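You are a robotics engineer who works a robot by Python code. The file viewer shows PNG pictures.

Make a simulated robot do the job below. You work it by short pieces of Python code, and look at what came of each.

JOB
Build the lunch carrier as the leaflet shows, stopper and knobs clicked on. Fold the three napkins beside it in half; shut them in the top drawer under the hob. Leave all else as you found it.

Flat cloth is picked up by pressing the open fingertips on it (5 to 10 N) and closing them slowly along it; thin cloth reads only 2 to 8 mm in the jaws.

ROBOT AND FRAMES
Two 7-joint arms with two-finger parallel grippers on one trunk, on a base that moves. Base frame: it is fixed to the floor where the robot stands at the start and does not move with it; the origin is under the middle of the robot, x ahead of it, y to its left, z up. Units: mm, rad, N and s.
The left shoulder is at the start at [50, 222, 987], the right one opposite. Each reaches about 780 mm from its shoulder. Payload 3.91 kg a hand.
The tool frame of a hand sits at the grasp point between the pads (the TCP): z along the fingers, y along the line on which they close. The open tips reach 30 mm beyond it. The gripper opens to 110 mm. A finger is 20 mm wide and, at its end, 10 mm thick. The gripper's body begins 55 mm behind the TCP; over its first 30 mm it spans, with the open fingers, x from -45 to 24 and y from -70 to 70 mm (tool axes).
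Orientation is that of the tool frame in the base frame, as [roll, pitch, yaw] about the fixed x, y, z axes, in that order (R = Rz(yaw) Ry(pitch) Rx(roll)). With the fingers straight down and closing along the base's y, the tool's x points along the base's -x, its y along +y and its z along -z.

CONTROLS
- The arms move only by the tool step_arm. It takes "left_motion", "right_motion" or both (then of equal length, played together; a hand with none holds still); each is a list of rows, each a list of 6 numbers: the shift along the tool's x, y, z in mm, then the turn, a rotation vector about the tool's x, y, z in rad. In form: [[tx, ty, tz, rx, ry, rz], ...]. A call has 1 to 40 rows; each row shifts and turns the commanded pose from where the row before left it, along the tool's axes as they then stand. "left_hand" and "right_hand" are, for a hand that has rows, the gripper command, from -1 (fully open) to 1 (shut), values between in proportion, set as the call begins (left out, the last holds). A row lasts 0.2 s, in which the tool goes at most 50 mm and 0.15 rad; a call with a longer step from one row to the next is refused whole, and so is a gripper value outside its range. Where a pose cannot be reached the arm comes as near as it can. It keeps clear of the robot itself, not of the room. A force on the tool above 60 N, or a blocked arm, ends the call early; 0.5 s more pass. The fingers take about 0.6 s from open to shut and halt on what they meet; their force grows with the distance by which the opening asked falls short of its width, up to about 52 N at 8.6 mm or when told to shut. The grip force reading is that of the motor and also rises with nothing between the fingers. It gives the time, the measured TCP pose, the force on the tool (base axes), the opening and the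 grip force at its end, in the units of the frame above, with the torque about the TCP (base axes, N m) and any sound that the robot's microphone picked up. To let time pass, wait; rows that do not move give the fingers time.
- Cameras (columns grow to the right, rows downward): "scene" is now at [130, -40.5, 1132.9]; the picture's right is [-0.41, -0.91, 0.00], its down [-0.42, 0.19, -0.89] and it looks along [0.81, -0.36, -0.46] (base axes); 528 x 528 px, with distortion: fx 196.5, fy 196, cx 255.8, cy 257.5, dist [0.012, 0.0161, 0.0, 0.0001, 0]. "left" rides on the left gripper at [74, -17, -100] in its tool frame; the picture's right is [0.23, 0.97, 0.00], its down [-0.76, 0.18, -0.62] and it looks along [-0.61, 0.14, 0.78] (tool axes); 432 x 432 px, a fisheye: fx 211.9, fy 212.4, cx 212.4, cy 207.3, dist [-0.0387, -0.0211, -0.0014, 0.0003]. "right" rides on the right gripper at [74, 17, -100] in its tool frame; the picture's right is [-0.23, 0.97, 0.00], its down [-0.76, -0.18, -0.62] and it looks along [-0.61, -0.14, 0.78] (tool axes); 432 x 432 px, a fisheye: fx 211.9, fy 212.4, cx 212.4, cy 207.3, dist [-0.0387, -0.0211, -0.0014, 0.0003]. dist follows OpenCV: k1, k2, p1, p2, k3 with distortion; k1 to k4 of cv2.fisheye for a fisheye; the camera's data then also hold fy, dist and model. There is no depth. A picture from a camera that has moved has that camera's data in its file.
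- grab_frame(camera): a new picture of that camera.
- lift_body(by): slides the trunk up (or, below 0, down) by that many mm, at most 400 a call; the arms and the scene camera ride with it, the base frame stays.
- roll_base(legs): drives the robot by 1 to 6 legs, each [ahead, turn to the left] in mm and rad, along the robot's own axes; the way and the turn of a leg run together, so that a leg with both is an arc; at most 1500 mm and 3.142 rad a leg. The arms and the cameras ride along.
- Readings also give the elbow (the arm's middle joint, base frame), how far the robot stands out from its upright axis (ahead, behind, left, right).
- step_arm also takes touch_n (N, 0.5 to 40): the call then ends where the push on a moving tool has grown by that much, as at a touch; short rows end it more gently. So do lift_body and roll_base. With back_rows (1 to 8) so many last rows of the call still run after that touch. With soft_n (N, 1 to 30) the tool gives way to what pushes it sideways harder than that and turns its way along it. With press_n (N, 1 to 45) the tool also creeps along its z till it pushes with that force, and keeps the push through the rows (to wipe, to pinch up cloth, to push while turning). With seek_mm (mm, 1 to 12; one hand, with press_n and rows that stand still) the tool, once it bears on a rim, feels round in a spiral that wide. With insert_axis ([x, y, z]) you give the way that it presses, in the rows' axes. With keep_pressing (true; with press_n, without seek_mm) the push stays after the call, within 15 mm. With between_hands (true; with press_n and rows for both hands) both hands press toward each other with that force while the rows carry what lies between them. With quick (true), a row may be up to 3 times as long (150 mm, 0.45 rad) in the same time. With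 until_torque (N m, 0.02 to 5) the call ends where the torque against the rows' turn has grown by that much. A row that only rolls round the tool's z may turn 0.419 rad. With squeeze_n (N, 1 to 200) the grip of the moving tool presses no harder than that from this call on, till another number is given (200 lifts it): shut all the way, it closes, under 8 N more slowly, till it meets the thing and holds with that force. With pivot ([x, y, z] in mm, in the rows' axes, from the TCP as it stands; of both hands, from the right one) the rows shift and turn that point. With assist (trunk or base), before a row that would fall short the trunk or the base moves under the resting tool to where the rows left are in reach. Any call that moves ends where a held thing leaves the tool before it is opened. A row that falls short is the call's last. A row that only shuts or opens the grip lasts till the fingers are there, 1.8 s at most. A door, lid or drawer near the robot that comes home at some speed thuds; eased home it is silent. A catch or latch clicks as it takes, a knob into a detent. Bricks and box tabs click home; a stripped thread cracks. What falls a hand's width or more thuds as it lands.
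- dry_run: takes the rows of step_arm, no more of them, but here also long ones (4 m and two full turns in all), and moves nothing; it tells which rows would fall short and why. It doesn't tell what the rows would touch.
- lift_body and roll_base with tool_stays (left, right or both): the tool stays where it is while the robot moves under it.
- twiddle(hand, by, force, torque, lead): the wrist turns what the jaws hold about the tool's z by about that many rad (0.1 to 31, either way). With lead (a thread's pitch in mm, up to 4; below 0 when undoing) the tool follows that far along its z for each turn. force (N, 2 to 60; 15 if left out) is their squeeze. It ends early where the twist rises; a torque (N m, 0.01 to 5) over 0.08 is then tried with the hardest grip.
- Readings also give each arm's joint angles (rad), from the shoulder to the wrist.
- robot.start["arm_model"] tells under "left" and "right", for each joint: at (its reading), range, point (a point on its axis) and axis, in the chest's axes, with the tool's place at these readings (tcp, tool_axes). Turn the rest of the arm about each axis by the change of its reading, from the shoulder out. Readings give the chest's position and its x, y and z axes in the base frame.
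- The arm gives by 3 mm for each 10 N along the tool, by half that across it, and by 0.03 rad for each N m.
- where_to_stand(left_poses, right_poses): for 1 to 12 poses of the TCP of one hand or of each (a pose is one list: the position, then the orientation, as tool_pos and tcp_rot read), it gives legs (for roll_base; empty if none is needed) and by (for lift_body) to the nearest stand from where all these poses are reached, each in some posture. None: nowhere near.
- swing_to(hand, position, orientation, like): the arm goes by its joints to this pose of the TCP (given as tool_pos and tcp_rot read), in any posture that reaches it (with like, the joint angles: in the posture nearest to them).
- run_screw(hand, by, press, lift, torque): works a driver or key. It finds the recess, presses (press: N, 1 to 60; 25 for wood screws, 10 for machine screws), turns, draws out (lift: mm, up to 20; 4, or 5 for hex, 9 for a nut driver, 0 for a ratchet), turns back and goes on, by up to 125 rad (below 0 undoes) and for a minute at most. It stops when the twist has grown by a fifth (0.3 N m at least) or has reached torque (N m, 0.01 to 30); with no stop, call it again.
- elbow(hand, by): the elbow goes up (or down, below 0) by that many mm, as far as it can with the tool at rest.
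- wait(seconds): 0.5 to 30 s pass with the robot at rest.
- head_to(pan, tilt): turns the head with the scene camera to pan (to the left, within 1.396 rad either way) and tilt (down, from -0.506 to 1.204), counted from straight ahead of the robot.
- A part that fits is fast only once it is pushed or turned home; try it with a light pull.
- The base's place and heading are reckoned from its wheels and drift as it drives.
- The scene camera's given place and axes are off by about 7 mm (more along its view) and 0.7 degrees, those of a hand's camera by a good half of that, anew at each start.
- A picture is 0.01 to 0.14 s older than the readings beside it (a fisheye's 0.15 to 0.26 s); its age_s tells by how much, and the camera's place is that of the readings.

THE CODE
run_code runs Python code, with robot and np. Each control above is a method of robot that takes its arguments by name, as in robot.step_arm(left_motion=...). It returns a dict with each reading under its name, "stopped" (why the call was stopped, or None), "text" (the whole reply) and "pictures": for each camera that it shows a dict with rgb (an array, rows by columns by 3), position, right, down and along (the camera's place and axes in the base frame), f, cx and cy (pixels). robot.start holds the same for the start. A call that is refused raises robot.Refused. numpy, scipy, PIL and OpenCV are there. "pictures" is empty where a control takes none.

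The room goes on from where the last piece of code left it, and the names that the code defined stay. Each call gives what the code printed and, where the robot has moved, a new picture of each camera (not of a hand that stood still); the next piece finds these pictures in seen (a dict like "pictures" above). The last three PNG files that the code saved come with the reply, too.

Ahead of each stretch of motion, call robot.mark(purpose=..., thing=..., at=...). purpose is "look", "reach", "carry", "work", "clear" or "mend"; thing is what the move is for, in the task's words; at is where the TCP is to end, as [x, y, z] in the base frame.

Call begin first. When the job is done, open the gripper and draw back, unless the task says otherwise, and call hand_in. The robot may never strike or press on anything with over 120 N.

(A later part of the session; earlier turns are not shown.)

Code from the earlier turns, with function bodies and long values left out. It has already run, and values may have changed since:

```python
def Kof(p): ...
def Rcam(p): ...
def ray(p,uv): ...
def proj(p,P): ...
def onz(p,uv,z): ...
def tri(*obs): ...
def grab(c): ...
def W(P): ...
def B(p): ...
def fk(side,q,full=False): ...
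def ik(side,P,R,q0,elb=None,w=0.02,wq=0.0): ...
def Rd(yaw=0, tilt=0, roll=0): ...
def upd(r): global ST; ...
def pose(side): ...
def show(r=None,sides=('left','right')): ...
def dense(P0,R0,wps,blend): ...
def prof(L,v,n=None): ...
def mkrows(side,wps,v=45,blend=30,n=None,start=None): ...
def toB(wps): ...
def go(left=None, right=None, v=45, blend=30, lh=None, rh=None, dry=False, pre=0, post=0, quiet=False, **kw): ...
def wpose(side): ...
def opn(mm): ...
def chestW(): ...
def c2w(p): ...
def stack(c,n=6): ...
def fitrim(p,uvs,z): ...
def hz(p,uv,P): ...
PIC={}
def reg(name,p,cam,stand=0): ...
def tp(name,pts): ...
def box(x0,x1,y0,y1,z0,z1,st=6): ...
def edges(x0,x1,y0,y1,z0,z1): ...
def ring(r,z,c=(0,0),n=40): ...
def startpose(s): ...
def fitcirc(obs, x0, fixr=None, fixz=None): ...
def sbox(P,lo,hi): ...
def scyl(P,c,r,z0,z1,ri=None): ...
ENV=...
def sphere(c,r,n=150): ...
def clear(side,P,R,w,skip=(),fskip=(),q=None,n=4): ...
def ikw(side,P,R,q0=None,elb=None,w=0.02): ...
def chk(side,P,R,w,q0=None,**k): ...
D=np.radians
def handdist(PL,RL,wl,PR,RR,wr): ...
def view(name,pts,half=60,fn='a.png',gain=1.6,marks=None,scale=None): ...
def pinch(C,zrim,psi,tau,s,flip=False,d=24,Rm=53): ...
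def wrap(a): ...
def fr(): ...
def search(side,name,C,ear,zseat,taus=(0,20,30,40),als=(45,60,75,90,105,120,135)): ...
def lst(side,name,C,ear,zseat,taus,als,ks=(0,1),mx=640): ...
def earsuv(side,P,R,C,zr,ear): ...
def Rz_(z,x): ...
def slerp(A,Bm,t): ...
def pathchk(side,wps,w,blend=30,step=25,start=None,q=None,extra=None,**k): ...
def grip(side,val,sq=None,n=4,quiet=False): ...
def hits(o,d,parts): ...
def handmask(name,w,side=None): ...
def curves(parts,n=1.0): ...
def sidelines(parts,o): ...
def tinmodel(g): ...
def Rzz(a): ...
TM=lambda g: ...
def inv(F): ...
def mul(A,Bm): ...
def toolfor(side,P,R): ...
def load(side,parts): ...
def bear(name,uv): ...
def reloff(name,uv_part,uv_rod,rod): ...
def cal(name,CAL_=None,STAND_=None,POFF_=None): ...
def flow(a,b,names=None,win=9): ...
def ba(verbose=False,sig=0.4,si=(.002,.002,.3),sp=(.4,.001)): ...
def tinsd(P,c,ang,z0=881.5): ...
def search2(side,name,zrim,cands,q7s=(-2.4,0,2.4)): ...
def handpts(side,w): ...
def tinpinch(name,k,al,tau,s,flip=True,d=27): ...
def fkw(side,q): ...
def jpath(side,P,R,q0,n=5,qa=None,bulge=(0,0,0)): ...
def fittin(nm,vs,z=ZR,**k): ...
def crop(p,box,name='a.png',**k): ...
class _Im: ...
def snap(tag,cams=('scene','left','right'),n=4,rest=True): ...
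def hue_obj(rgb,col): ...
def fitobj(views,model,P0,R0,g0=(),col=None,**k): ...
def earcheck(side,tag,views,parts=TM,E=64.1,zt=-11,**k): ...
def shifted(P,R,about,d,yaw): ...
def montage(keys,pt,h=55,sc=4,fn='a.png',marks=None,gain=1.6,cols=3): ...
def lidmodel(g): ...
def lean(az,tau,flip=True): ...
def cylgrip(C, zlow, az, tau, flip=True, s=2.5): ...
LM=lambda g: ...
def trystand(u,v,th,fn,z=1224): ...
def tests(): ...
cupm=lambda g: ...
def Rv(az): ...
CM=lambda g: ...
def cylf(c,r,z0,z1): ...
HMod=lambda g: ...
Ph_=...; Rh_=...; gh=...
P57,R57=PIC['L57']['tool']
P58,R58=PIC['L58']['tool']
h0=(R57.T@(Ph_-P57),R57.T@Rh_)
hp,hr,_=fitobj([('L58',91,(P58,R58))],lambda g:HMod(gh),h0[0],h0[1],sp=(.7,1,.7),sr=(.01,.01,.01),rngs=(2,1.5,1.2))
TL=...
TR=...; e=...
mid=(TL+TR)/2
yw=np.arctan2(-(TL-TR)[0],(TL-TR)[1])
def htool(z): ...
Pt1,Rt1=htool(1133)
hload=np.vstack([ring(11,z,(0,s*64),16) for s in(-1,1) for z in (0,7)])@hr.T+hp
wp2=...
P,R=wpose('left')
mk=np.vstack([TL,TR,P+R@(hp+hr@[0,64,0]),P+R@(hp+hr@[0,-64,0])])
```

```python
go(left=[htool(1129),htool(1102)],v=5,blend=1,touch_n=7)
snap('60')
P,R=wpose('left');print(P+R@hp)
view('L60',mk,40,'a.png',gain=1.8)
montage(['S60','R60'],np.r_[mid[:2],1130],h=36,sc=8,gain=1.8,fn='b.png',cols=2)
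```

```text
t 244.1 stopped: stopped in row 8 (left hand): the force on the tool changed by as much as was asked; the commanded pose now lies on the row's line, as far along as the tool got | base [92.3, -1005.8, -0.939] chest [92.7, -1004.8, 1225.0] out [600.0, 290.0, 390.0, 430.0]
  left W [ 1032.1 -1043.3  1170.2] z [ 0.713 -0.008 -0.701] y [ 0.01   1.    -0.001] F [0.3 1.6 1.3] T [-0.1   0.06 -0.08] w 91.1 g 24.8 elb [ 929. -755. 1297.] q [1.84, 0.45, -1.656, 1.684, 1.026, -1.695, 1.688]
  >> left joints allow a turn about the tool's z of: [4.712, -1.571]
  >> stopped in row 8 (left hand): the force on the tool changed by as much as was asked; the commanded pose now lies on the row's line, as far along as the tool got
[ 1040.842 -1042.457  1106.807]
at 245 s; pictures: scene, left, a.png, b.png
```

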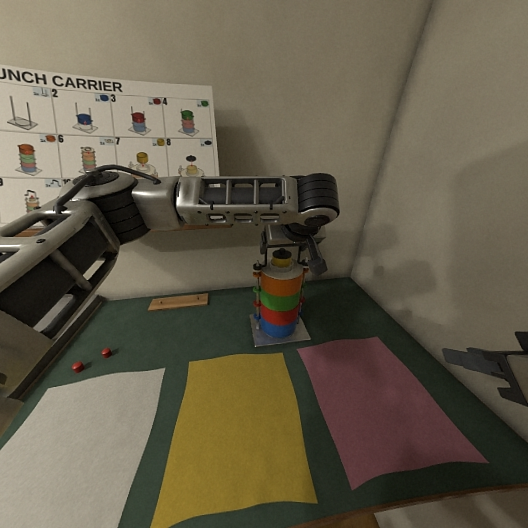

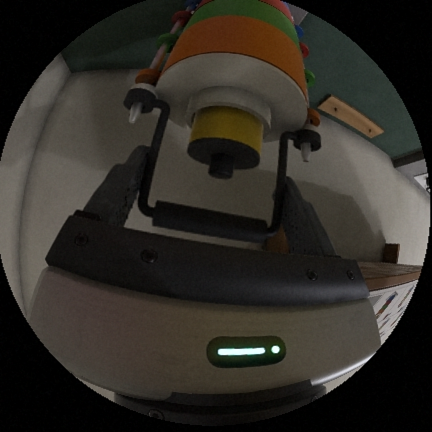

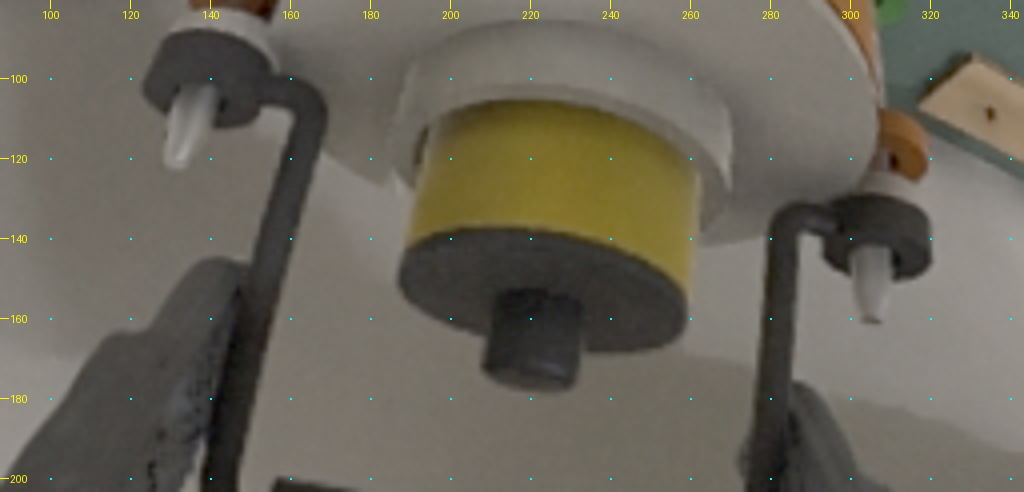

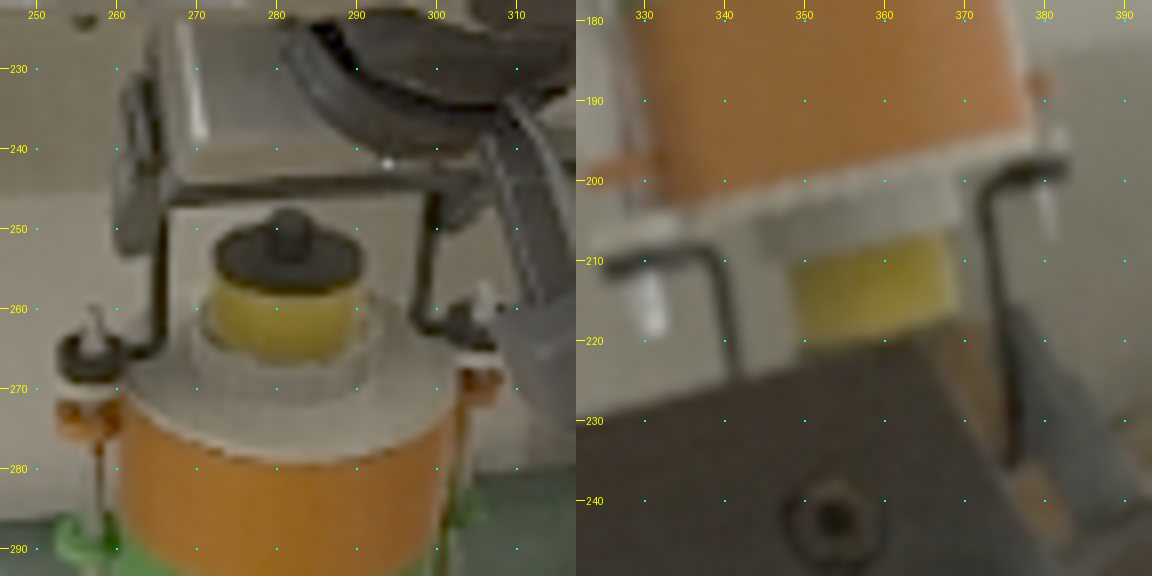

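```python
P,R=wpose('left');HP0=P+R@hp;HR0=R@hr
def segf(a,b,r):
    a=np.array(a,float);b=np.array(b,float)
    def f(X):
        t=np.clip((X-a)@(b-a)/((b-a)@(b-a)),0,1);return np.linalg.norm(X-a-np.outer(t,b-a),axis=1)-r
    return f
_h=[segf(HP0+HR0@[0,s*43.4,4],HP0+HR0@[0,s*43.4,78],2.8) for s in(-1,1)]+[segf(HP0+HR0@[0,-36,78],HP0+HR0@[0,36,78],7.5)]
ENV['handle']=lambda X:np.min([f(X) for f in _h],0)
K1=np.array([1025.5,-566,0]);K2=np.array([997,-518,0])
montage(['S60','L55','L50','L48'],K1+[-14,24,890],h=25,sc=10,gain=1.8,cols=2,marks=np.vstack([ring(8.75,898.5,K1[:2],10),ring(8.75,898.5,K2[:2],10)]))
RK=Rv(200)
wp=[(P+[-40,0,25],None),((945,-1000,1190),Rd(-.2,D(30))),((920,-800,1060),Rd(0,D(8))),((975,-590,965),RK),(K1+[0,0,940],RK)]
q=pathchk('left',wp,108,blend=35,step=10)
go(left=wp,dry=True)
for nm,T in(('L',TL),('R',TR)):
  for az in (240,250,260):
    Pk=np.r_[T[:2],1170]
    wq=[(K1+[0,0,945],None),((960,-640,965),None),((925,-850,1100),Rv(215)),((955,T[1]-8,1195),Rv(az-8)),(Pk+[-15,0,10],Rv(az)),(Pk,None),(Pk-[0,0,22],None)]
    print(nm,az,end=' ');pathchk('left',wq,17,blend=25,step=10,start=(K1+[0,0,916],RK),q=q,skip=('k1','table','rodL','rodR','lid'))
```

```text
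left len 698 ikerr 0 qend [ 1.46  1.69 -1.79  1.67  1.55 -1.25  0.86] limit margin [1.08 0.76 0.78 0.18 1.31 0.21 1.27] elb [ 777. -451. 1223.] 
    [((6.7, 0.03), ('fing', 'handle')), ((10.0, 1.0), ('fing', 'k2')), ((13.1, 0.0), ('fing', 'rodL')), ((13.1, 0.0), ('fing', 'rodR')), ((28.0, 1.0), ('fing', 'table'))]
dry 17 every row is in reach
L 240 left len 669 ikerr 0 qend [ 1.79  0.58 -1.55  1.3   1.71 -1.75  2.3 ] limit margin [1.09 0.81 0.73 0.31 1.03 0.18 0.56] elb [ 935. -717. 1283.] 
    [((-0.8, 0.94), ('fing', 'handle')), ((7.7, 0.99), ('body', 'shelf')), ((10.9, 1.0), ('body', 'handle')), ((15.7, 1.0), ('fing', 'orange')), ((20.1, 0.94), ('fing', 'cup'))]
L 250 left len 669 ikerr 0 qend [ 1.8   0.58 -1.56  1.3   1.72 -1.75  2.48] limit margin [1.09 0.81 0.73 0.31 1.03 0.19 0.39] elb [ 935. -717. 1284.] 
    [((0.3, 0.93), ('fing', 'handle')), ((10.9, 1.0), ('body', 'handle')), ((12.0, 0.99), ('body', 'shelf')), ((15.7, 1.0), ('fing', 'orange')), ((22.2, 0.94), ('fing', 'cup'))]
L 260 left len 713 ikerr 0 qend [ 1.8   0.58 -1.57  1.3   1.73 -1.74  2.65] limit margin [1.08 0.81 0.73 0.31 1.02 0.19 0.22] elb [ 935. -716. 1285.] 
    [((2.7, 0.93), ('fing', 'handle')), ((11.0, 1.0), ('body', 'handle')), ((14.5, 0.98), ('body', 'shelf')), ((15.7, 1.0), ('fing', 'orange')), ((24.5, 0.94), ('fing', 'cup'))]
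R 240 left len 783 ikerr 0 qend [ 1.78  0.07 -1.58  0.63  1.7  -1.74  2.15] limit margin [1.1  0.45 0.73 0.31 1.08 0.2  0.6 ] elb [ 895. -863. 1287.] 
    [((5.4, 1.0), ('fing', 'handle')), ((10.7, 1.0), ('body', 'handle')), ((15.7, 1.0), ('fing', 'orange')), ((22.8, 1.0), ('fing', 'cup')), ((27.9, 0.0), ('fing', 'k2'))]
R 250 left len 783 ikerr 0 qend [ 1.78  0.07 -1.59  0.63  1.7  -1.74  2.32] limit margin [1.1  0.45 0.73 0.31 1.07 0.21 0.46] elb [ 895. -863. 1288.] 
    [((6.8, 0.98), ('fing', 'handle')), ((10.7, 1.0), ('body', 'handle')), ((15.7, 1.0), ('fing', 'orange')), ((26.7, 1.0), ('fing', 'cup')), ((27.9, 0.0), ('fing', 'k2'))]
R 260 left len 783 ikerr 0 qend [ 1.79  0.07 -1.6   0.63  1.71 -1.73  2.5 ] limit margin [1.1  0.45 0.73 0.31 1.07 0.21 0.31] elb [ 894. -863. 1288.] 
    [((8.6, 1.0), ('fing', 'handle')), ((10.7, 1.0), ('body', 'handle')), ((15.7, 1.0), ('fing', 'orange')), ((27.9, 0.0), ('fing', 'k2')), ((28.3, 0.06), ('wrist', 'shelf'))]
at 245 s; pictures: scene, a.png
```

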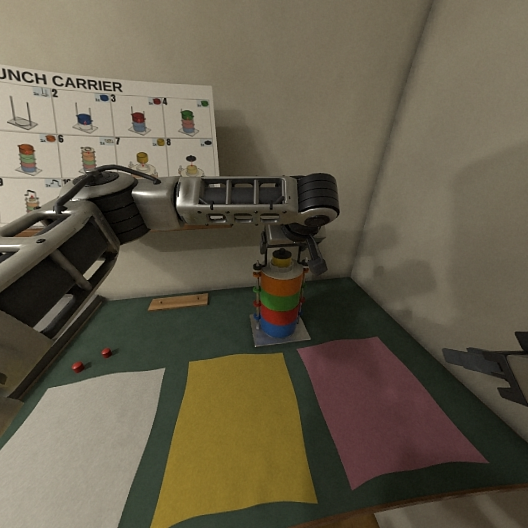

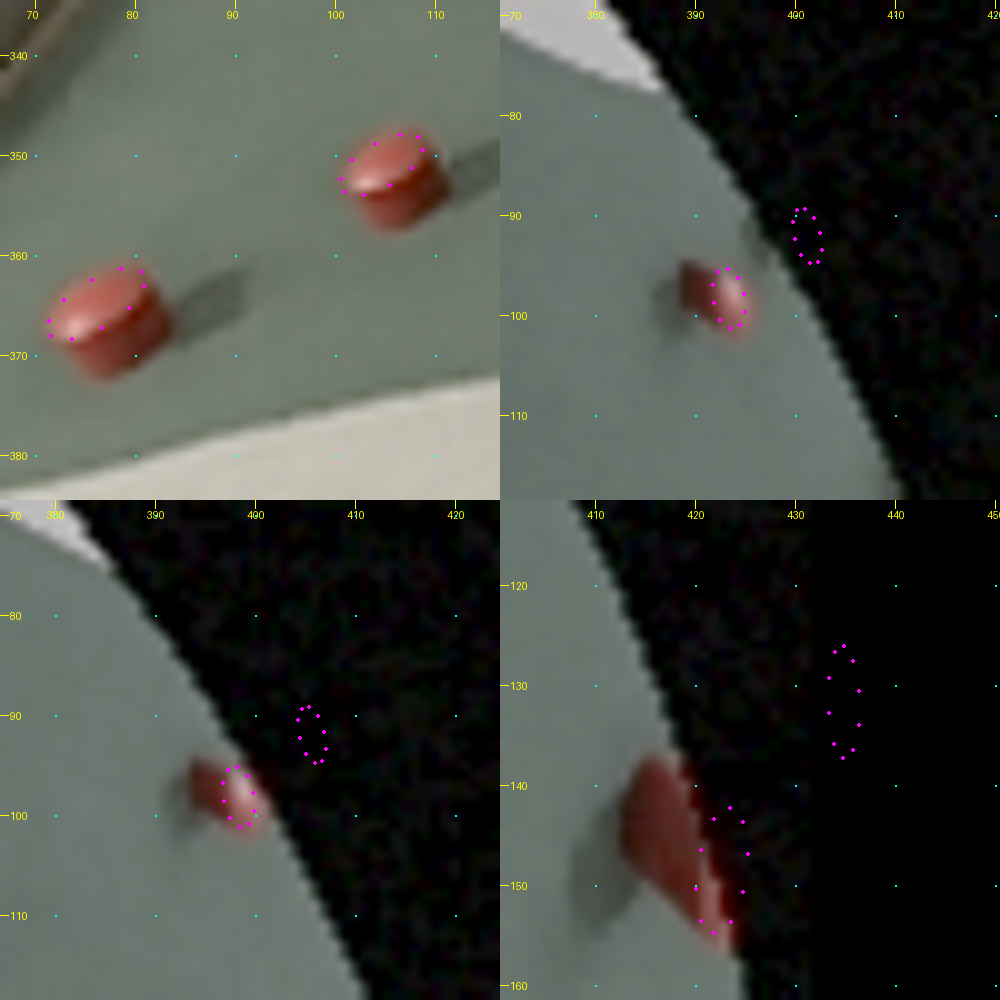

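```python
robot.mark(purpose='clear',thing='handle',at=list(B(P+[-55,0,25])))
go(left=[(P+[-30,0,16],None),(P+[-60,4,26],None)],v=25,blend=8,lh=-1,pre=2)
snap('61')
view('L61',mk,50,'a.png',gain=1.8)
```

```text
t 246.5 stopped: None | base [92.3, -1005.8, -0.939] chest [92.9, -1004.9, 1225.9] out [550.0, 290.0, 380.0, 430.0]
  left W [  972.9 -1039.2  1195.7] z [ 0.711 -0.006 -0.703] y [ 0.008  1.    -0.001] F [ 2.2  1.5 -0.1] T [ 0.    0.17 -0.18] w 109.9 g 0.1 elb [ 920. -761. 1327.] q [1.943, 0.414, -1.649, 1.826, 1.161, -1.801, 1.827]
  >> left joints allow a turn about the tool's z of: [4.887, -1.222]
at 247 s; pictures: scene, left, a.png
```

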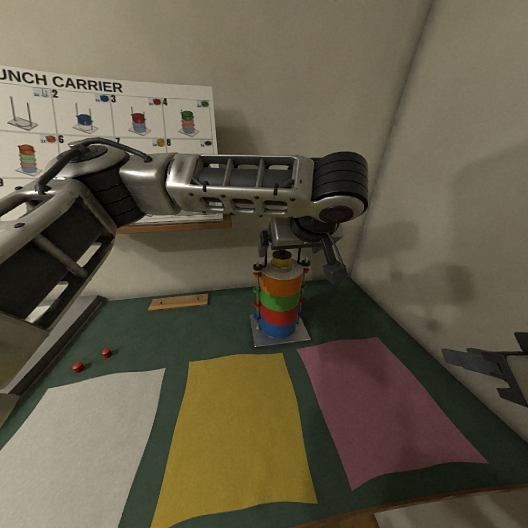

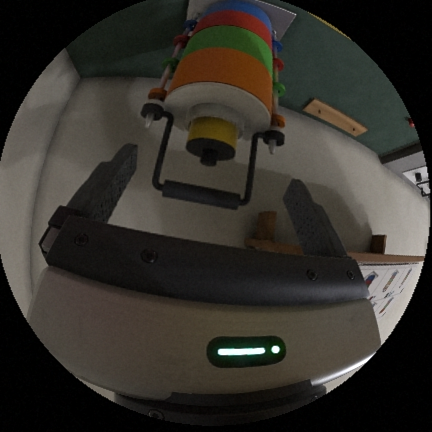

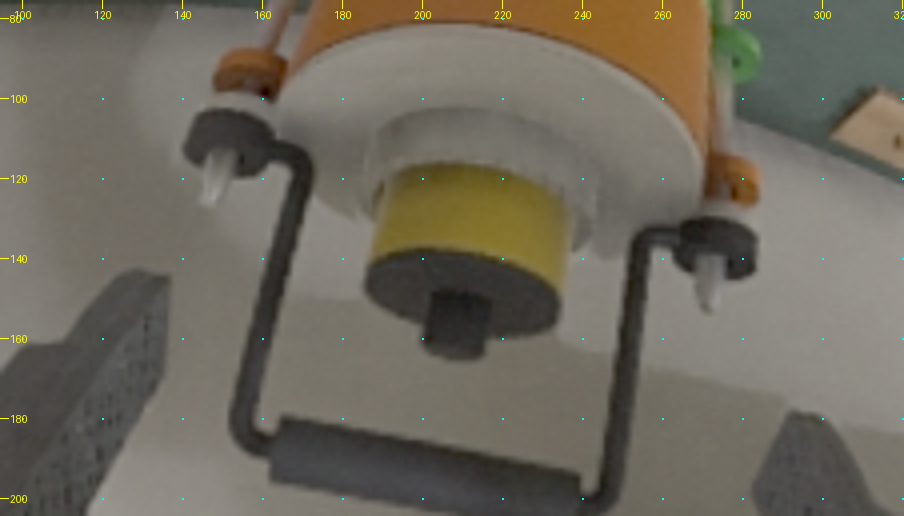

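```python
wp=[((935,-985,1180),Rd(-.25,D(28))),((915,-800,1060),Rd(0,D(8))),((975,-590,965),RK),(K1+[0,0,940],RK)]
q=pathchk('left',wp,70,blend=35,step=10)
robot.mark(purpose='reach',thing='red knob',at=list(B(K1+[0,0,916])))
go(left=wp,v=45,blend=35,lh=opn(38))
snap('62')
view('L62',np.array([K1+[0,0,890],K2+[0,0,890]]),30,'a.png',gain=1.8,marks=np.vstack([ring(8.75,898.5,K1[:2],10),ring(8.75,898.5,K2[:2],10)]))
```

```text
left len 651 ikerr 0 qend [ 1.54  1.69 -1.86  1.67  1.54 -1.25  0.86] limit margin [1.02 0.75 0.71 0.16 1.32 0.21 1.18] elb [ 777. -451. 1221.] 
    [((11.1, 1.0), ('fing', 'k2')), ((25.3, 1.0), ('fing', 'k1')), ((28.0, 1.0), ('fing', 'table')), ((30.1, 0.97), ('wrist', 'shelf')), ((31.1, 0.88), ('wrist', 'leaflet'))]
t 250.8 stopped: None | base [92.3, -1005.8, -0.939] chest [92.8, -1004.9, 1222.8] out [460.0, 290.0, 600.0, 430.0]
  left W [1025.8 -566.1  940.6] z [-0.003 -0.001 -1.   ] y [-0.34  0.94  0.  ] F [1.8 1.9 1. ] T [-0.33  0.31 -0.22] w 37.1 g 0.0 elb [ 777. -450. 1220.] q [1.468, 1.693, -1.784, 1.67, 1.555, -1.257, 0.852]
  >> left joints allow a turn about the tool's z of: [3.84, -2.094]
at 251 s; pictures: scene, left, a.png
```

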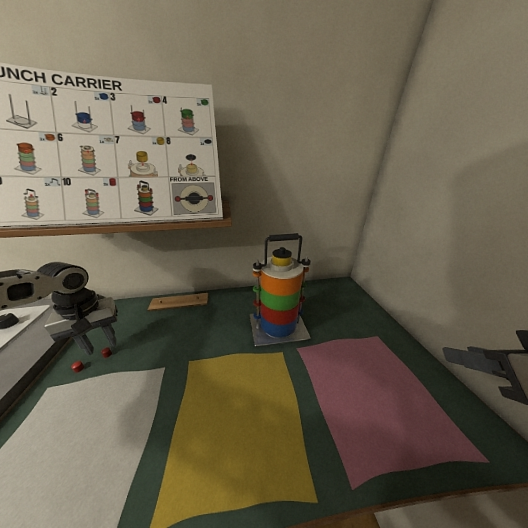

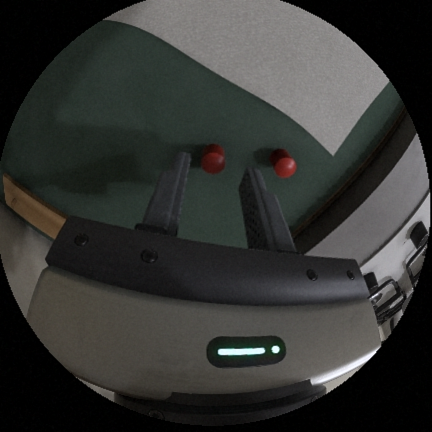

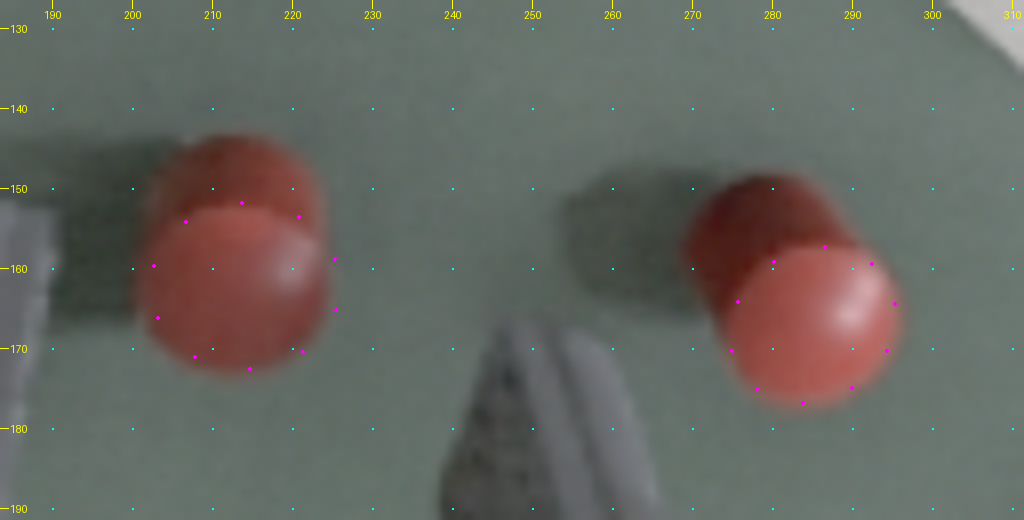

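```python
KM=lambda g:[(0,0,g[0],0,0,g[1])]
for K in (K1,K2):
    print(fitobj([('L62',37,None),('S62',None,None),('S60',None,None)],KM,K+[0,0,881.5],np.eye(3),(9.2,16.5),sp=(2,2,.3),sr=(.001,.001,.001),sg=(.5,1.5),rngs=(3,2,1.5,1.2))[::2])
print(fitcirc([('L62',[(200.2,162),(224.5,162),(212.3,173.7),(212.5,152),(204,170.5),(221,170.3),(204,155)])],[1025,-566,898,9.3],fixz=898))
print(fitcirc([('L62',[(212.5,143.3),(203,149),(222,147.5),(207,145),(218,144.6)])],[1025,-566,881.5,9.3],fixz=881.5,fixr=9.2))
```

```text
n [48, 50, 50] med 0.14 dP [ 0.79 -0.84  0.03] drot deg [0. 0. 0.] g [ 8.87 17.09]
(array([1026.291, -566.844,  881.533]), array([ 8.873, 17.095]))
n [50, 50, 50] med 0.12 dP [-0.03 -0.61  0.06] drot deg [-0. -0.  0.] g [ 8.63 18.42]
(array([ 996.972, -518.614,  881.565]), array([ 8.63 , 18.419]))
(array([1026.9, -566.8,  898. ,    9.1]), np.float64(0.06))
(array([1026.5, -566.4,  881.5,    9.3]), np.float64(0.07))
at 251 s; pictures: none, as the robot has not moved
```

```python
K1=np.array([1026.5,-566.7,0]);K2=np.array([997.2,-518.6,0])
go(left=[(K1+[0,0,928],RK),(K1+[0,0,915.5],RK)],v=15,blend=3,lh=opn(30))
grip('left',1,sq=50,n=1)
snap('63')
P,R=wpose('left')
view('L63',np.array([K1+[0,0,890]]),30,'a.png',gain=1.8,marks=np.vstack([ring(9.1,898,P[:2],16),ring(9.1,881.5,P[:2],16)]))
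```

```text
t 252.4 stopped: None | base [92.3, -1005.8, -0.939] chest [92.8, -1004.9, 1222.8] out [460.0, 290.0, 600.0, 430.0]
  left W [1026.6 -567.2  915.9] z [ 0.007  0.006 -1.   ] y [-0.34   0.94   0.004] F [ 0.6 -0.1  1.5] T [-0.03  0.1  -0.15] w 29.0 g 0.0 elb [ 785. -455. 1219.] q [1.422, 1.662, -1.826, 1.649, 1.543, -1.166, 0.869]
  >> left joints allow a turn about the tool's z of: [3.84, -2.094]
t 252.9 stopped: None | base [92.3, -1005.8, -0.939] chest [92.8, -1004.9, 1222.8] out [460.0, 290.0, 600.0, 430.0]
  left W [1026.8 -567.   915.9] z [ 0.007 -0.004 -1.   ] y [-0.342  0.94  -0.006] F [-0.1 -0.2  1.3] T [-0.05 -0.11 -0.11] w 16.5 g 52.0 elb [ 785. -455. 1219.] q [1.422, 1.663, -1.826, 1.644, 1.553, -1.162, 0.859]
  >> left joints allow a turn about the tool's z of: [3.84, -2.094]
at 253 s; pictures: scene, left, a.png
```

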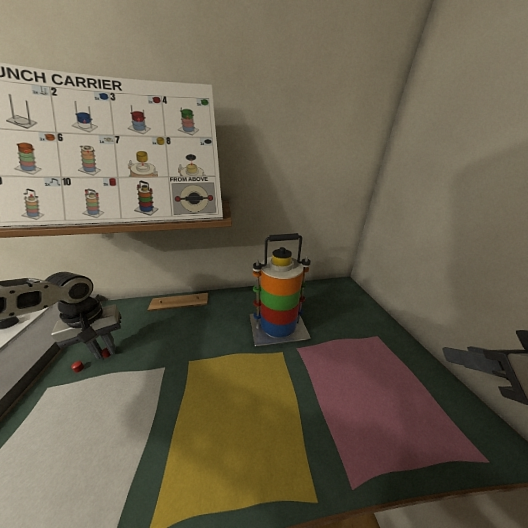

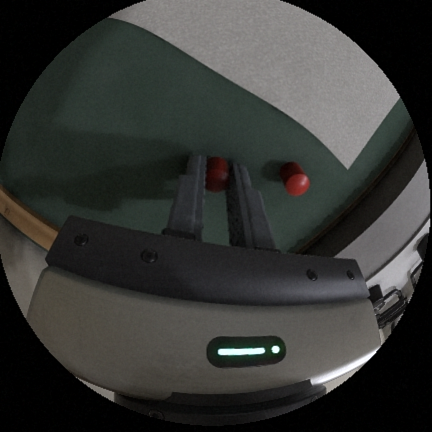

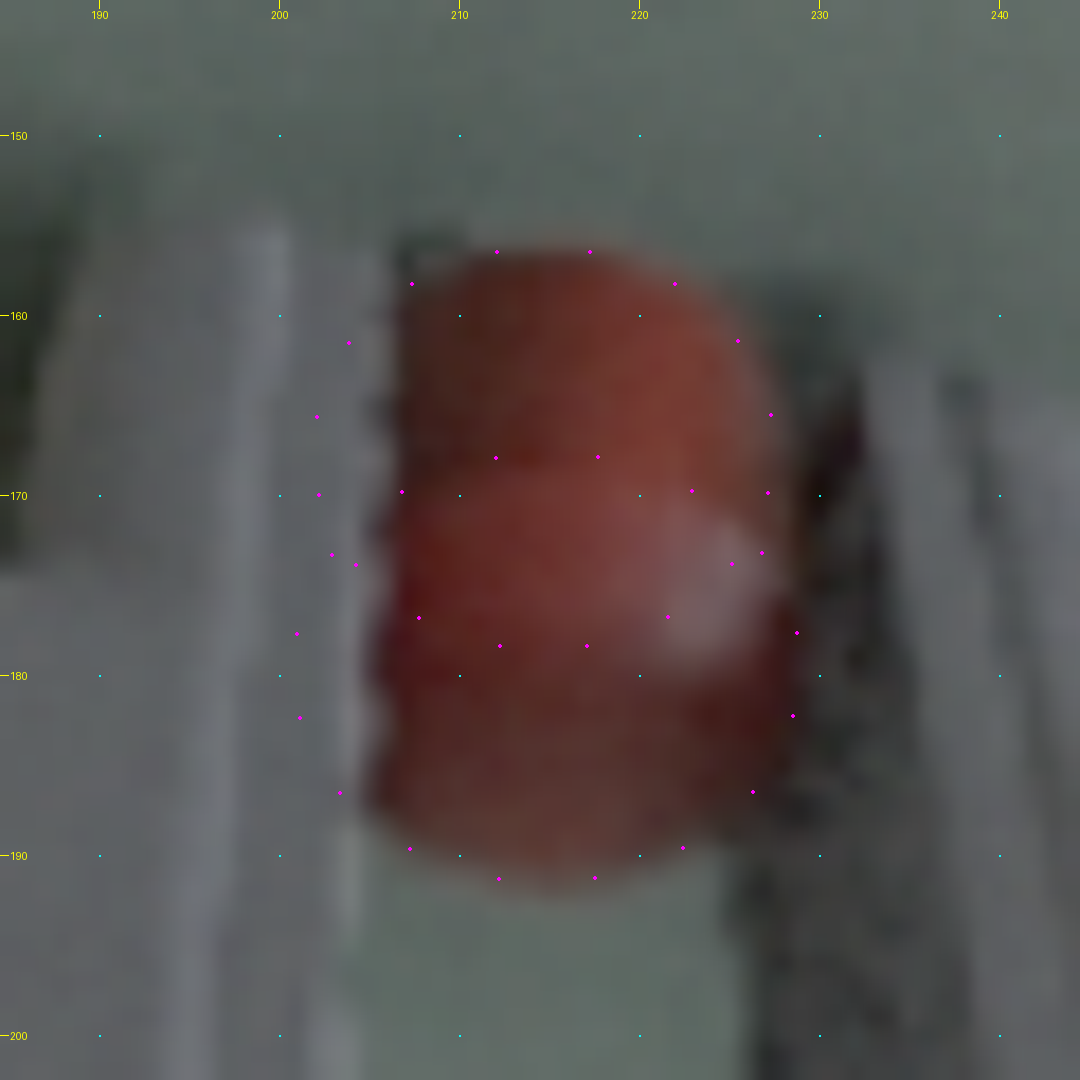

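```python
kc=onz(cal('L63'),proj(cal('L63'),np.r_[P[:2],881.5])+[.45,.25],881.5)
kp=R.T@(kc-P);kr=R.T.copy();print(kp)
def ktool(T,z,az):
    Rt=Rv(az);Rt=Rzz(D(az-200))@kr.T;return np.r_[T[:2],z]-Rt@kp,Rt
Pk,Rk=ktool(TR,1134.5,255)
wq=[(P+[0,0,25],None),((960,-640,962),None),((922,-850,1090),Rv(215)),((950,TR[1]-4,1190),Rv(248)),(Pk+[-15,-2,9],Rk),(Pk,None)]
pathchk('left',wq,17,blend=25,step=10,skip=('k1','table'))
robot.mark(purpose='carry',thing='red knob',at=list(B(Pk-[0,0,20])))
go(left=wq,v=44,blend=25)
snap('64')
P,R=wpose('left');print(P+R@kp-TR)
mk=np.vstack([TR,P+R@kp,TR-[0,0,14]])
montage(['L64','S64','R64'],TR,h=20,sc=9,gain=1.8,marks=mk,fn='a.png')
```

```text
[ 0.049  0.552 34.398]
left len 754 ikerr 0 qend [ 1.82  0.03 -1.59  0.56  1.71 -1.78  2.37] limit margin [1.1  0.43 0.74 0.3  1.07 0.21 0.35] elb [ 887. -871. 1297.] 
    [((7.6, 1.0), ('fing', 'handle')), ((10.9, 1.0), ('fing', 'rodR')), ((28.3, 1.0), ('fing', 'cup')), ((29.1, 0.0), ('fing', 'k2')), ((30.6, 0.7), ('body', 'handle'))]
t 257.8 stopped: None | base [92.3, -1005.8, -0.939] chest [92.8, -1004.8, 1224.7] out [650.0, 290.0, 290.0, 430.0]
  left W [ 1040.9 -1108.6  1165.9] z [ 0.004  0.01  -1.   ] y [-0.965  0.262 -0.002] F [2.8 1.2 1.5] T [-0.46  0.31 -0.02] w 16.5 g 51.5 elb [ 885. -874. 1297.] q [1.817, 0.021, -1.606, 0.545, 1.717, -1.773, 2.365]
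  >> left joints allow a turn about the tool's z of: [5.236, -0.524]
[-0.393 -1.022  3.112]
at 258 s; pictures: scene, left, a.png
```

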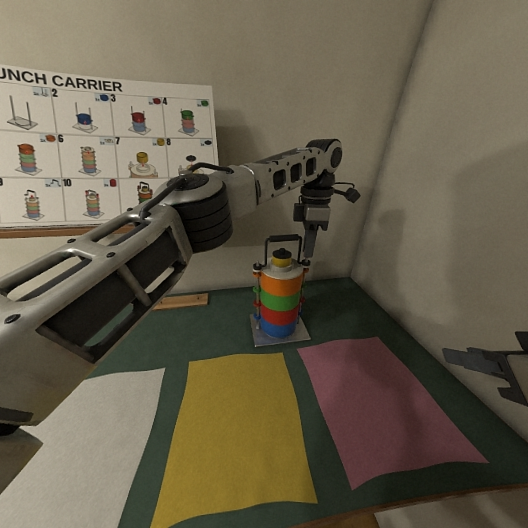

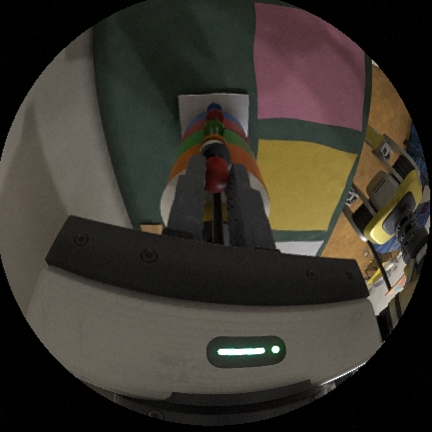

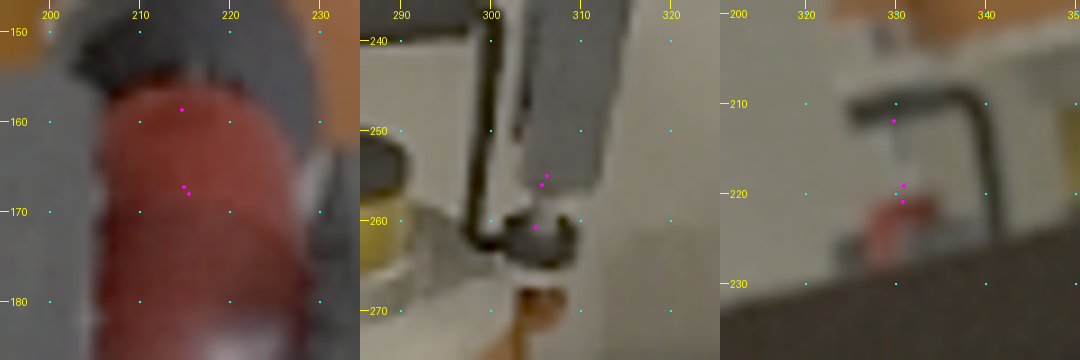

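```python
go(left=[ktool(TR,1129.5,255),ktool(TR,1112,255)],v=3.5,blend=1,touch_n=7)
snap('65')
P,R=wpose('left');print(P+R@kp-TR)
mk=np.vstack([TR,P+R@kp,TR-[0,0,14]])
montage(['L65','S65','R65'],TR,h=20,sc=9,gain=1.8,marks=mk,fn='a.png')
```

```text
t 260.4 stopped: stopped in row 8 (left hand): the force on the tool changed by as much as was asked; the commanded pose now lies on the row's line, as far along as the tool got | base [92.3, -1005.8, -0.939] chest [92.6, -1004.7, 1225.3] out [650.0, 290.0, 290.0, 430.0]
  left W [ 1041.6 -1107.4  1152.9] z [ 0.004  0.001 -1.   ] y [-0.967  0.253 -0.004] F [ 1.  -0.   3.7] T [-0.12  0.23  0.02] w 16.5 g 52.1 elb [ 892. -866. 1290.] q [1.789, 0.058, -1.588, 0.611, 1.698, -1.745, 2.405]
  >> left joints allow a turn about the tool's z of: [5.411, -0.524]
  >> stopped in row 8 (left hand): the force on the tool changed by as much as was asked; the commanded pose now lies on the row's line, as far along as the tool got
[ 0.029 -0.231 -9.789]
at 261 s; pictures: scene, left, a.png
```

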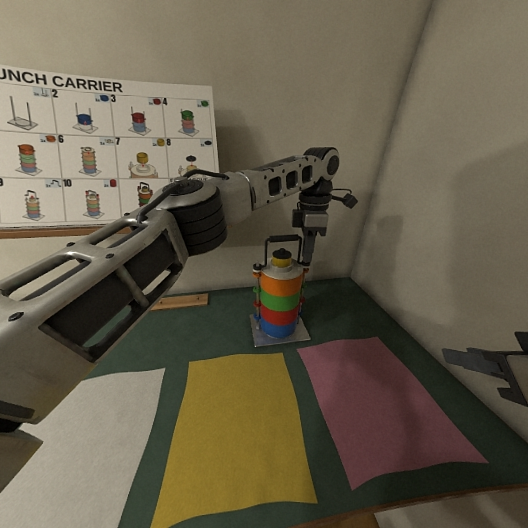

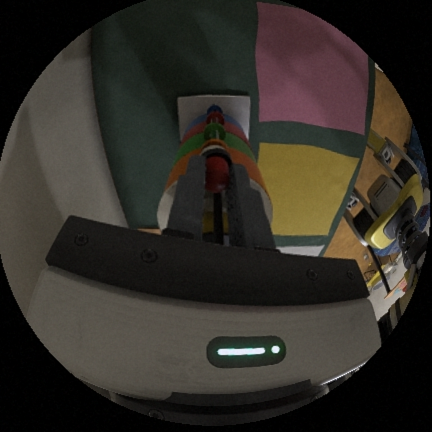

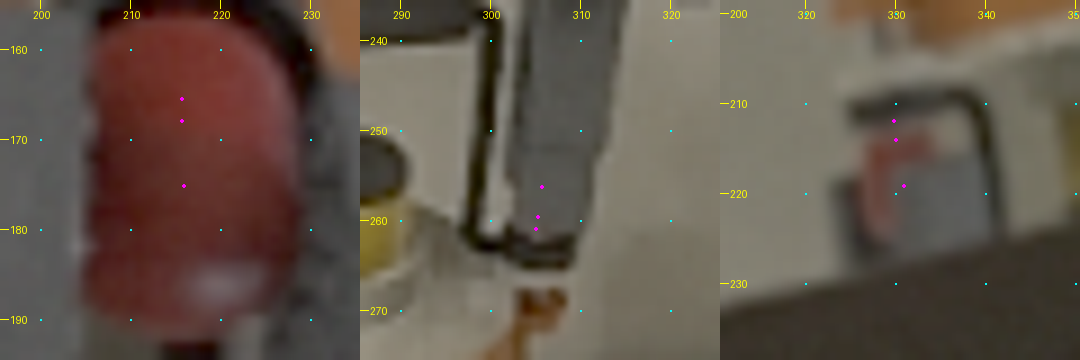

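```python
robot.mark(purpose='work',thing='red knob',at=list(B(P-[0,0,3])))
r=upd(robot.step_arm(left_motion=[[0.]*6]*6,press_n=36));show(r,['left'])
P,R=wpose('left');print(P+R@kp-TR)
```

```text
t 262.3 stopped: None | base [92.3, -1005.9, -0.939] chest [90.9, -1003.2, 1225.5] out [650.0, 290.0, 290.0, 430.0]
  left W [ 1041.  -1107.3  1151.7] z [ 0.017 -0.014 -1.   ] y [-0.967  0.253 -0.02 ] F [ 4.6 -2.1 35.8] T [-0.19  0.08 -0.05] w 16.5 g 51.6 elb [ 896. -861. 1288.] q [1.782, 0.075, -1.58, 0.642, 1.686, -1.726, 2.417]
  >> left joints allow a turn about the tool's z of: [5.411, -0.524]
  >> heard: snap
[ -0.046  -0.68  -11.091]
at 262 s; pictures: scene
```

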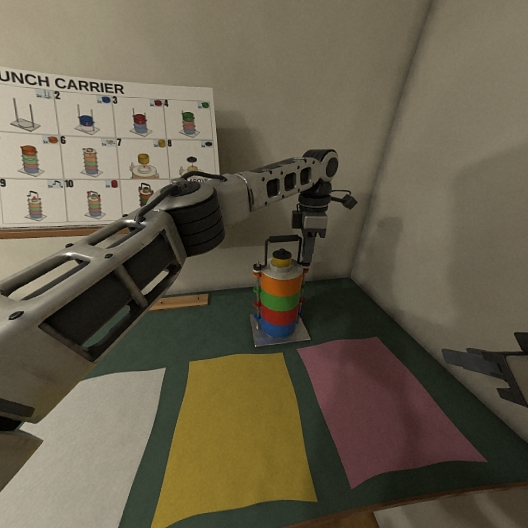

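```python
r=upd(robot.step_arm(left_motion=[[0,0,-d,0,0,0] for d in (4,6,6,3,1.5)]+[[0.]*6]*2));show(r,['left'])
P,R=wpose('left');print(P+R@kp-TR)
```

```text
t 263.8 stopped: None | base [92.3, -1005.8, -0.939] chest [92.8, -1005.3, 1225.2] out [650.0, 290.0, 290.0, 430.0]
  left W [ 1041.4 -1107.8  1151.7] z [ 0.006  0.001 -1.   ] y [-0.967  0.255 -0.006] F [ 1.9 -1.8 -1.5] T [-0.3   0.27 -0.08] w 16.5 g 52.4 elb [ 894. -864. 1288.] q [1.784, 0.065, -1.569, 0.625, 1.679, -1.747, 2.412]
  >> left joints allow a turn about the tool's z of: [5.411, -0.524]
[  0.007  -0.661 -11.091]
at 264 s; pictures: scene
```

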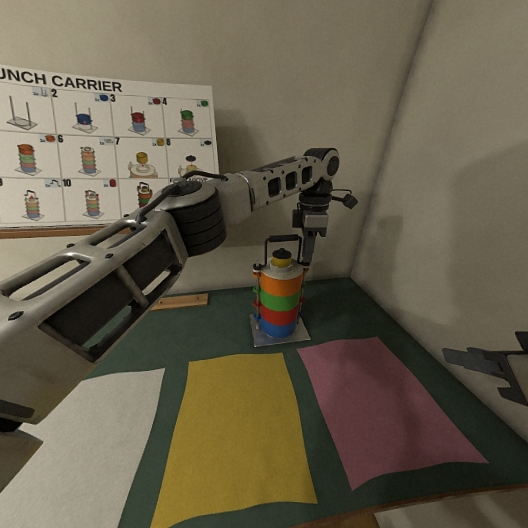

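```python
robot.mark(purpose='clear',thing='red knob',at=list(B(P+[-20,-12,32])))
go(left=[(P+[0,-1,20],None),(P+[-14,-10,32],None)],v=25,blend=5,lh=opn(34),pre=2)
snap('66')
montage(['L66','S66','R66'],TR,h=25,sc=7,gain=1.8,fn='a.png')
wq=[((950,-1105,1185),Rv(245)),((918,-850,1080),Rv(215)),((950,-590,965),RK),(K2+[0,0,935],RK)]
q=pathchk('left',wq,34,blend=30,step=10,skip=('k1',))
```

```text
t 265.3 stopped: None | base [92.3, -1005.8, -0.939] chest [92.8, -1004.9, 1225.3] out [640.0, 290.0, 290.0, 430.0]
  left W [ 1027.8 -1117.4  1185.3] z [ 0.005 -0.001 -1.   ] y [-0.967  0.253 -0.006] F [1.4 0.5 1.4] T [ 0.01  0.29 -0.23] w 33.6 g 0.0 elb [ 880. -879. 1304.] q [1.836, -0.003, -1.541, 0.541, 1.682, -1.81, 2.402]
  >> left joints allow a turn about the tool's z of: [5.411, -0.524]
left len 736 ikerr 0 qend [ 1.43  1.83 -1.8   1.69  1.56 -1.2   0.74] limit margin [1.13 0.4  0.76 0.27 1.11 0.2  0.38] elb [ 741. -435. 1229.] 
    [((6.8, 1.0), ('fing', 'k2')), ((22.5, 0.01), ('fing', 'handle')), ((23.0, 1.0), ('fing', 'table')), ((24.7, 0.23), ('fing', 'lid')), ((26.2, 0.01), ('fing', 'rodR'))]
at 266 s; pictures: scene, left, a.png
```

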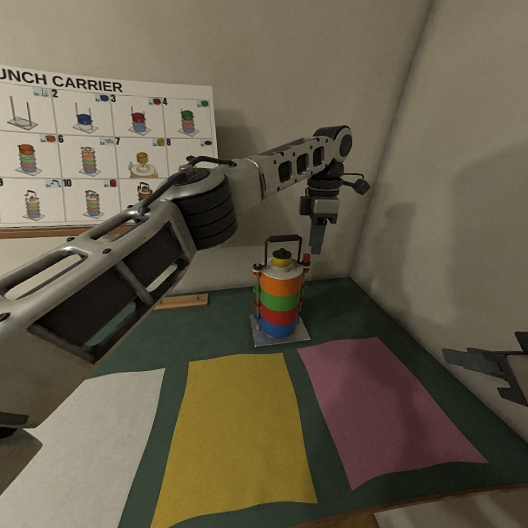

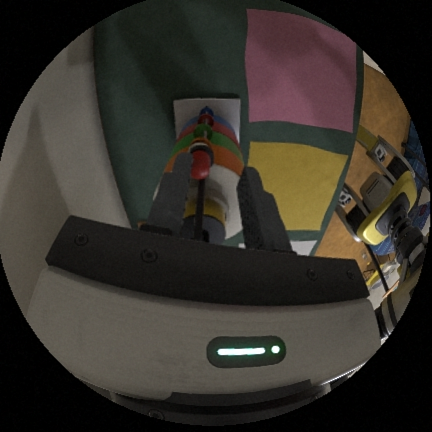

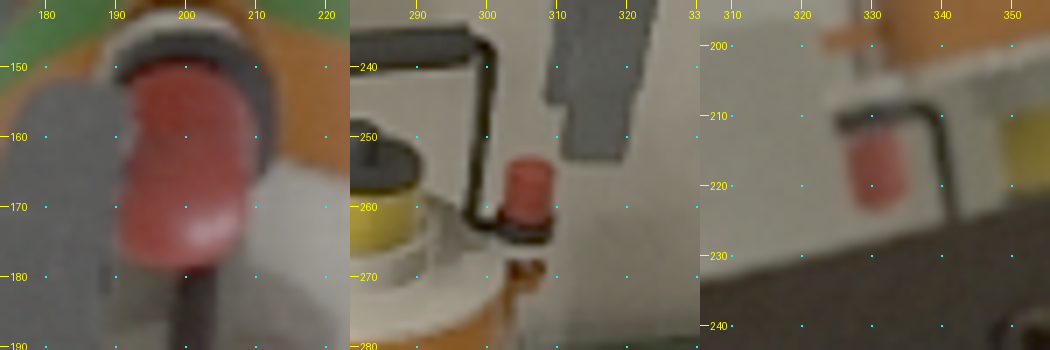

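```python
k2f=fitobj([('L62',37,None),('L63',16,None),('S66',None,None)],KM,K2+[0,0,881.5],np.eye(3),(9.0,17.5),sp=(2,2,.3),sr=(.001,.001,.001),sg=(.3,1.),rngs=(2,1.5,1.2));print(k2f[0])
K2=np.r_[k2f[0][:2],0]+[.2,0,0]
wq=[((950,-1105,1188),Rv(245)),((918,-850,1085),Rv(215)),((950,-590,968),RK),(K2+[-4,-4,945],RK),(K2+[0,0,934],RK)]
robot.mark(purpose='reach',thing='red knob',at=list(B(K2+[0,0,915.5])))
go(left=wq,v=46,blend=22,quiet=True)
go(left=[(K2+[0,0,926],RK),(K2+[0,0,915.5],RK)],v=12,blend=2,lh=opn(30))
snap('67');P,R=wpose('left')
view('L67',np.array([K2+[0,0,890]]),30,'a.png',gain=1.8,marks=np.vstack([ring(9.1,898,P[:2],16),ring(9.1,881.5,P[:2],16)]))
```

```text
n [50, 49, 0] med 0.14 dP [-0.27  0.13 -0.08] drot deg [-0.   -0.01  0.  ] g [ 8.74 18.21]
[ 996.93  -518.472  881.419]
t 270.7 stopped: None | base [92.3, -1005.8, -0.939] chest [92.8, -1004.8, 1225.6] out [460.0, 290.0, 630.0, 430.0]
  left W [ 997.2 -518.   915.1] z [ 0.005  0.001 -1.   ] y [-0.34  0.94 -0.  ] F [-1.4  1.8  1.5] T [-0.36 -0.21  0.01] w 29.6 g 0.0 elb [ 749. -438. 1229.] q [1.391, 1.799, -1.84, 1.669, 1.566, -1.124, 0.74]
  >> left joints allow a turn about the tool's z of: [3.665, -2.269]
at 271 s; pictures: scene, left, a.png
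```

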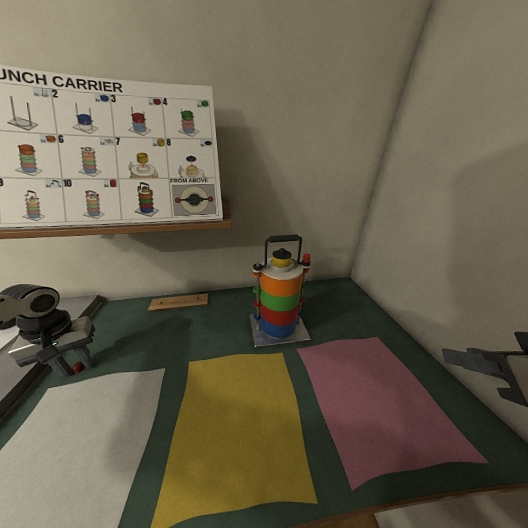

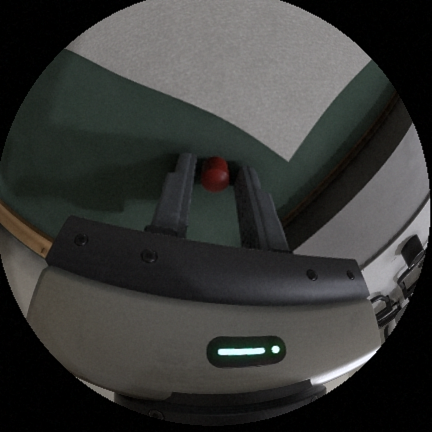

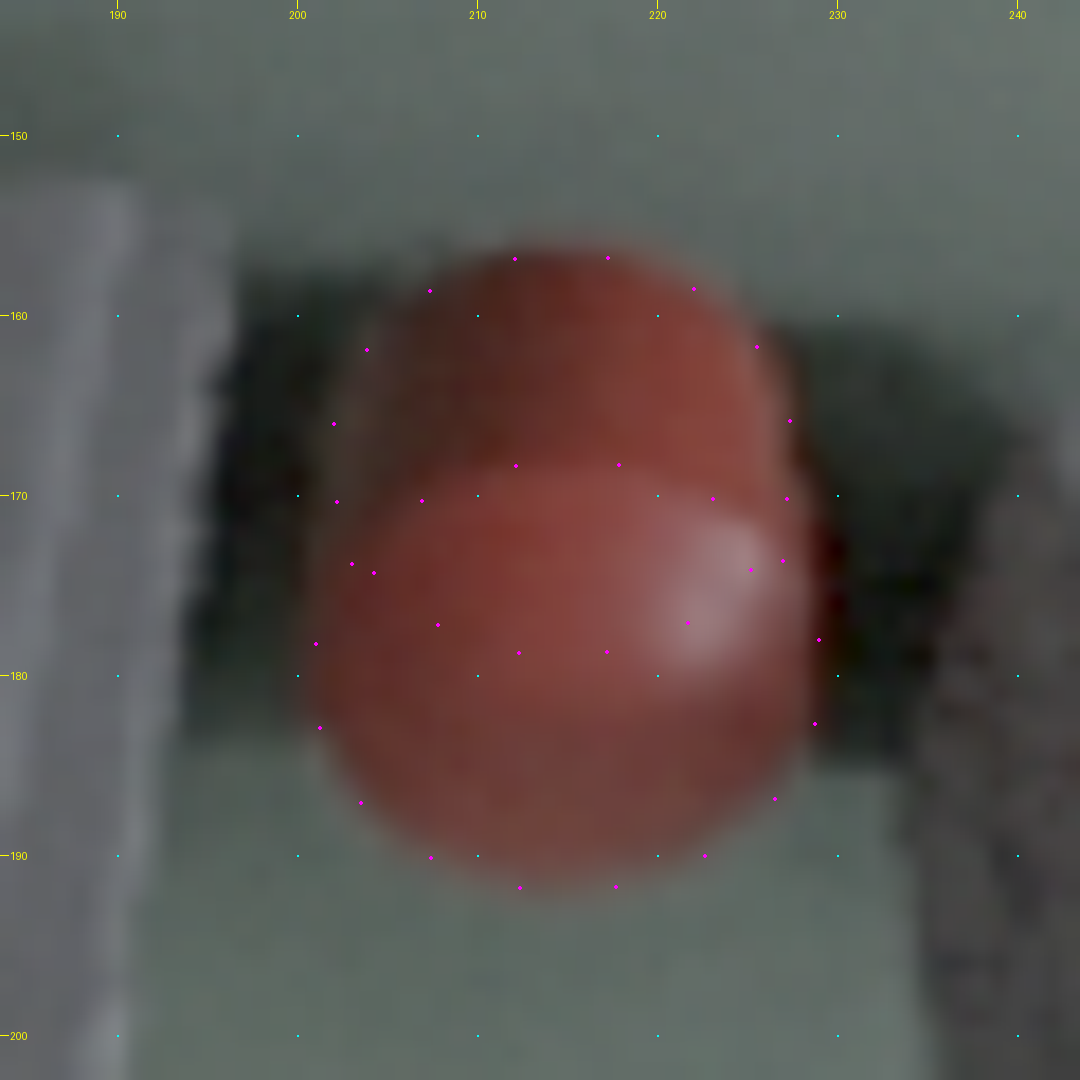

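```python
grip('left',1,sq=50,n=1)
snap('68');P,R=wpose('left')
kp=np.array([0.2,0.55,(P[2]-881.5)]);kr=R.T.copy()
Pk,Rk=ktool(TL,1135.5,260)
wq=[(P+[0,0,25],None),((950,-610,962),None),((922,-850,1090),Rv(220)),((940,TL[1]+2,1172),Rv(252)),(Pk+[-42,1.5,3],Rk)]
q=pathchk('left',wq,17,blend=25,step=10,skip=('k1','k2','table'))
pathchk('left',[(Pk+[-10,1.5,2],Rk),(Pk,Rk),(Pk-[0,0,19],Rk)],17,blend=3,step=3,skip=('k1','k2','table'),start=wq[-1],q=q)
robot.mark(purpose='carry',thing='red knob',at=list(B(Pk-[0,0,18])))
go(left=wq,v=44,blend=25)
snap('69')
montage(['L69','S69','R69'],TL,h=20,sc=9,gain=1.8,marks=np.array([TL,TL-[0,0,14]]),fn='a.png')
P,R=wpose('left')
view('L69',np.array([P+R@kp]),30,'b.png',gain=1.8,marks=np.vstack([ring(9.1,z,(P+R@kp)[:2],16) for z in ((P+R@kp)[2],(P+R@kp)[2]+16.5)]))
```

```text
t 271.8 stopped: None | base [92.3, -1005.8, -0.939] chest [92.8, -1004.8, 1225.6] out [460.0, 290.0, 630.0, 430.0]
  left W [ 997.3 -518.2  915.4] z [ 0.005  0.001 -1.   ] y [-0.339  0.941 -0.   ] F [-1.5  1.9  1.5] T [-0.37 -0.18  0.  ] w 16.5 g 52.5 elb [ 748. -438. 1229.] q [1.391, 1.799, -1.838, 1.669, 1.566, -1.124, 0.74]
  >> left joints allow a turn about the tool's z of: [3.665, -2.269]
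left len 652 ikerr 0 qend [ 1.82  0.61 -1.49  1.45  1.75 -1.82  2.79] limit margin [1.15 0.71 0.73 0.28 1.06 0.19 0.15] elb [ 934. -707. 1290.] 
    [((16.4, 1.0), ('fing', 'handle')), ((20.9, 1.0), ('body', 'shelf')), ((22.4, 1.0), ('fing', 'rodL')), ((30.1, 0.77), ('body', 'leaflet')), ((32.7, 1.0), ('fing', 'cup'))]
left len 64 ikerr 0 qend [ 1.78  0.58 -1.52  1.29  1.69 -1.78  2.65] limit margin [1.15 0.97 1.04 1.06 1.11 0.19 0.21] elb [ 936. -719. 1280.] 
    [((3.5, 0.84), ('fing', 'rodL')), ((4.6, 0.28), ('fing', 'handle')), ((13.3, 0.98), ('body', 'handle')), ((14.4, 0.98), ('fing', 'lid')), ((14.7, 0.66), ('body', 'shelf'))]
t 276.1 stopped: None | base [92.3, -1005.8, -0.939] chest [92.8, -1004.9, 1225.3] out [560.0, 290.0, 440.0, 430.0]
  left W [1001.6 -978.3 1172.1] z [-0.005  0.006 -1.   ] y [-0.985  0.175  0.006] F [1.9 0.4 0.8] T [-0.22  0.19 -0.12] w 16.5 g 52.5 elb [ 931. -706. 1303.] q [1.883, 0.609, -1.59, 1.443, 1.81, -1.768, 2.777]
  >> left joints allow a turn about the tool's z of: [5.76, -0.175]
at 277 s; pictures: scene, left, a.png, b.png
```

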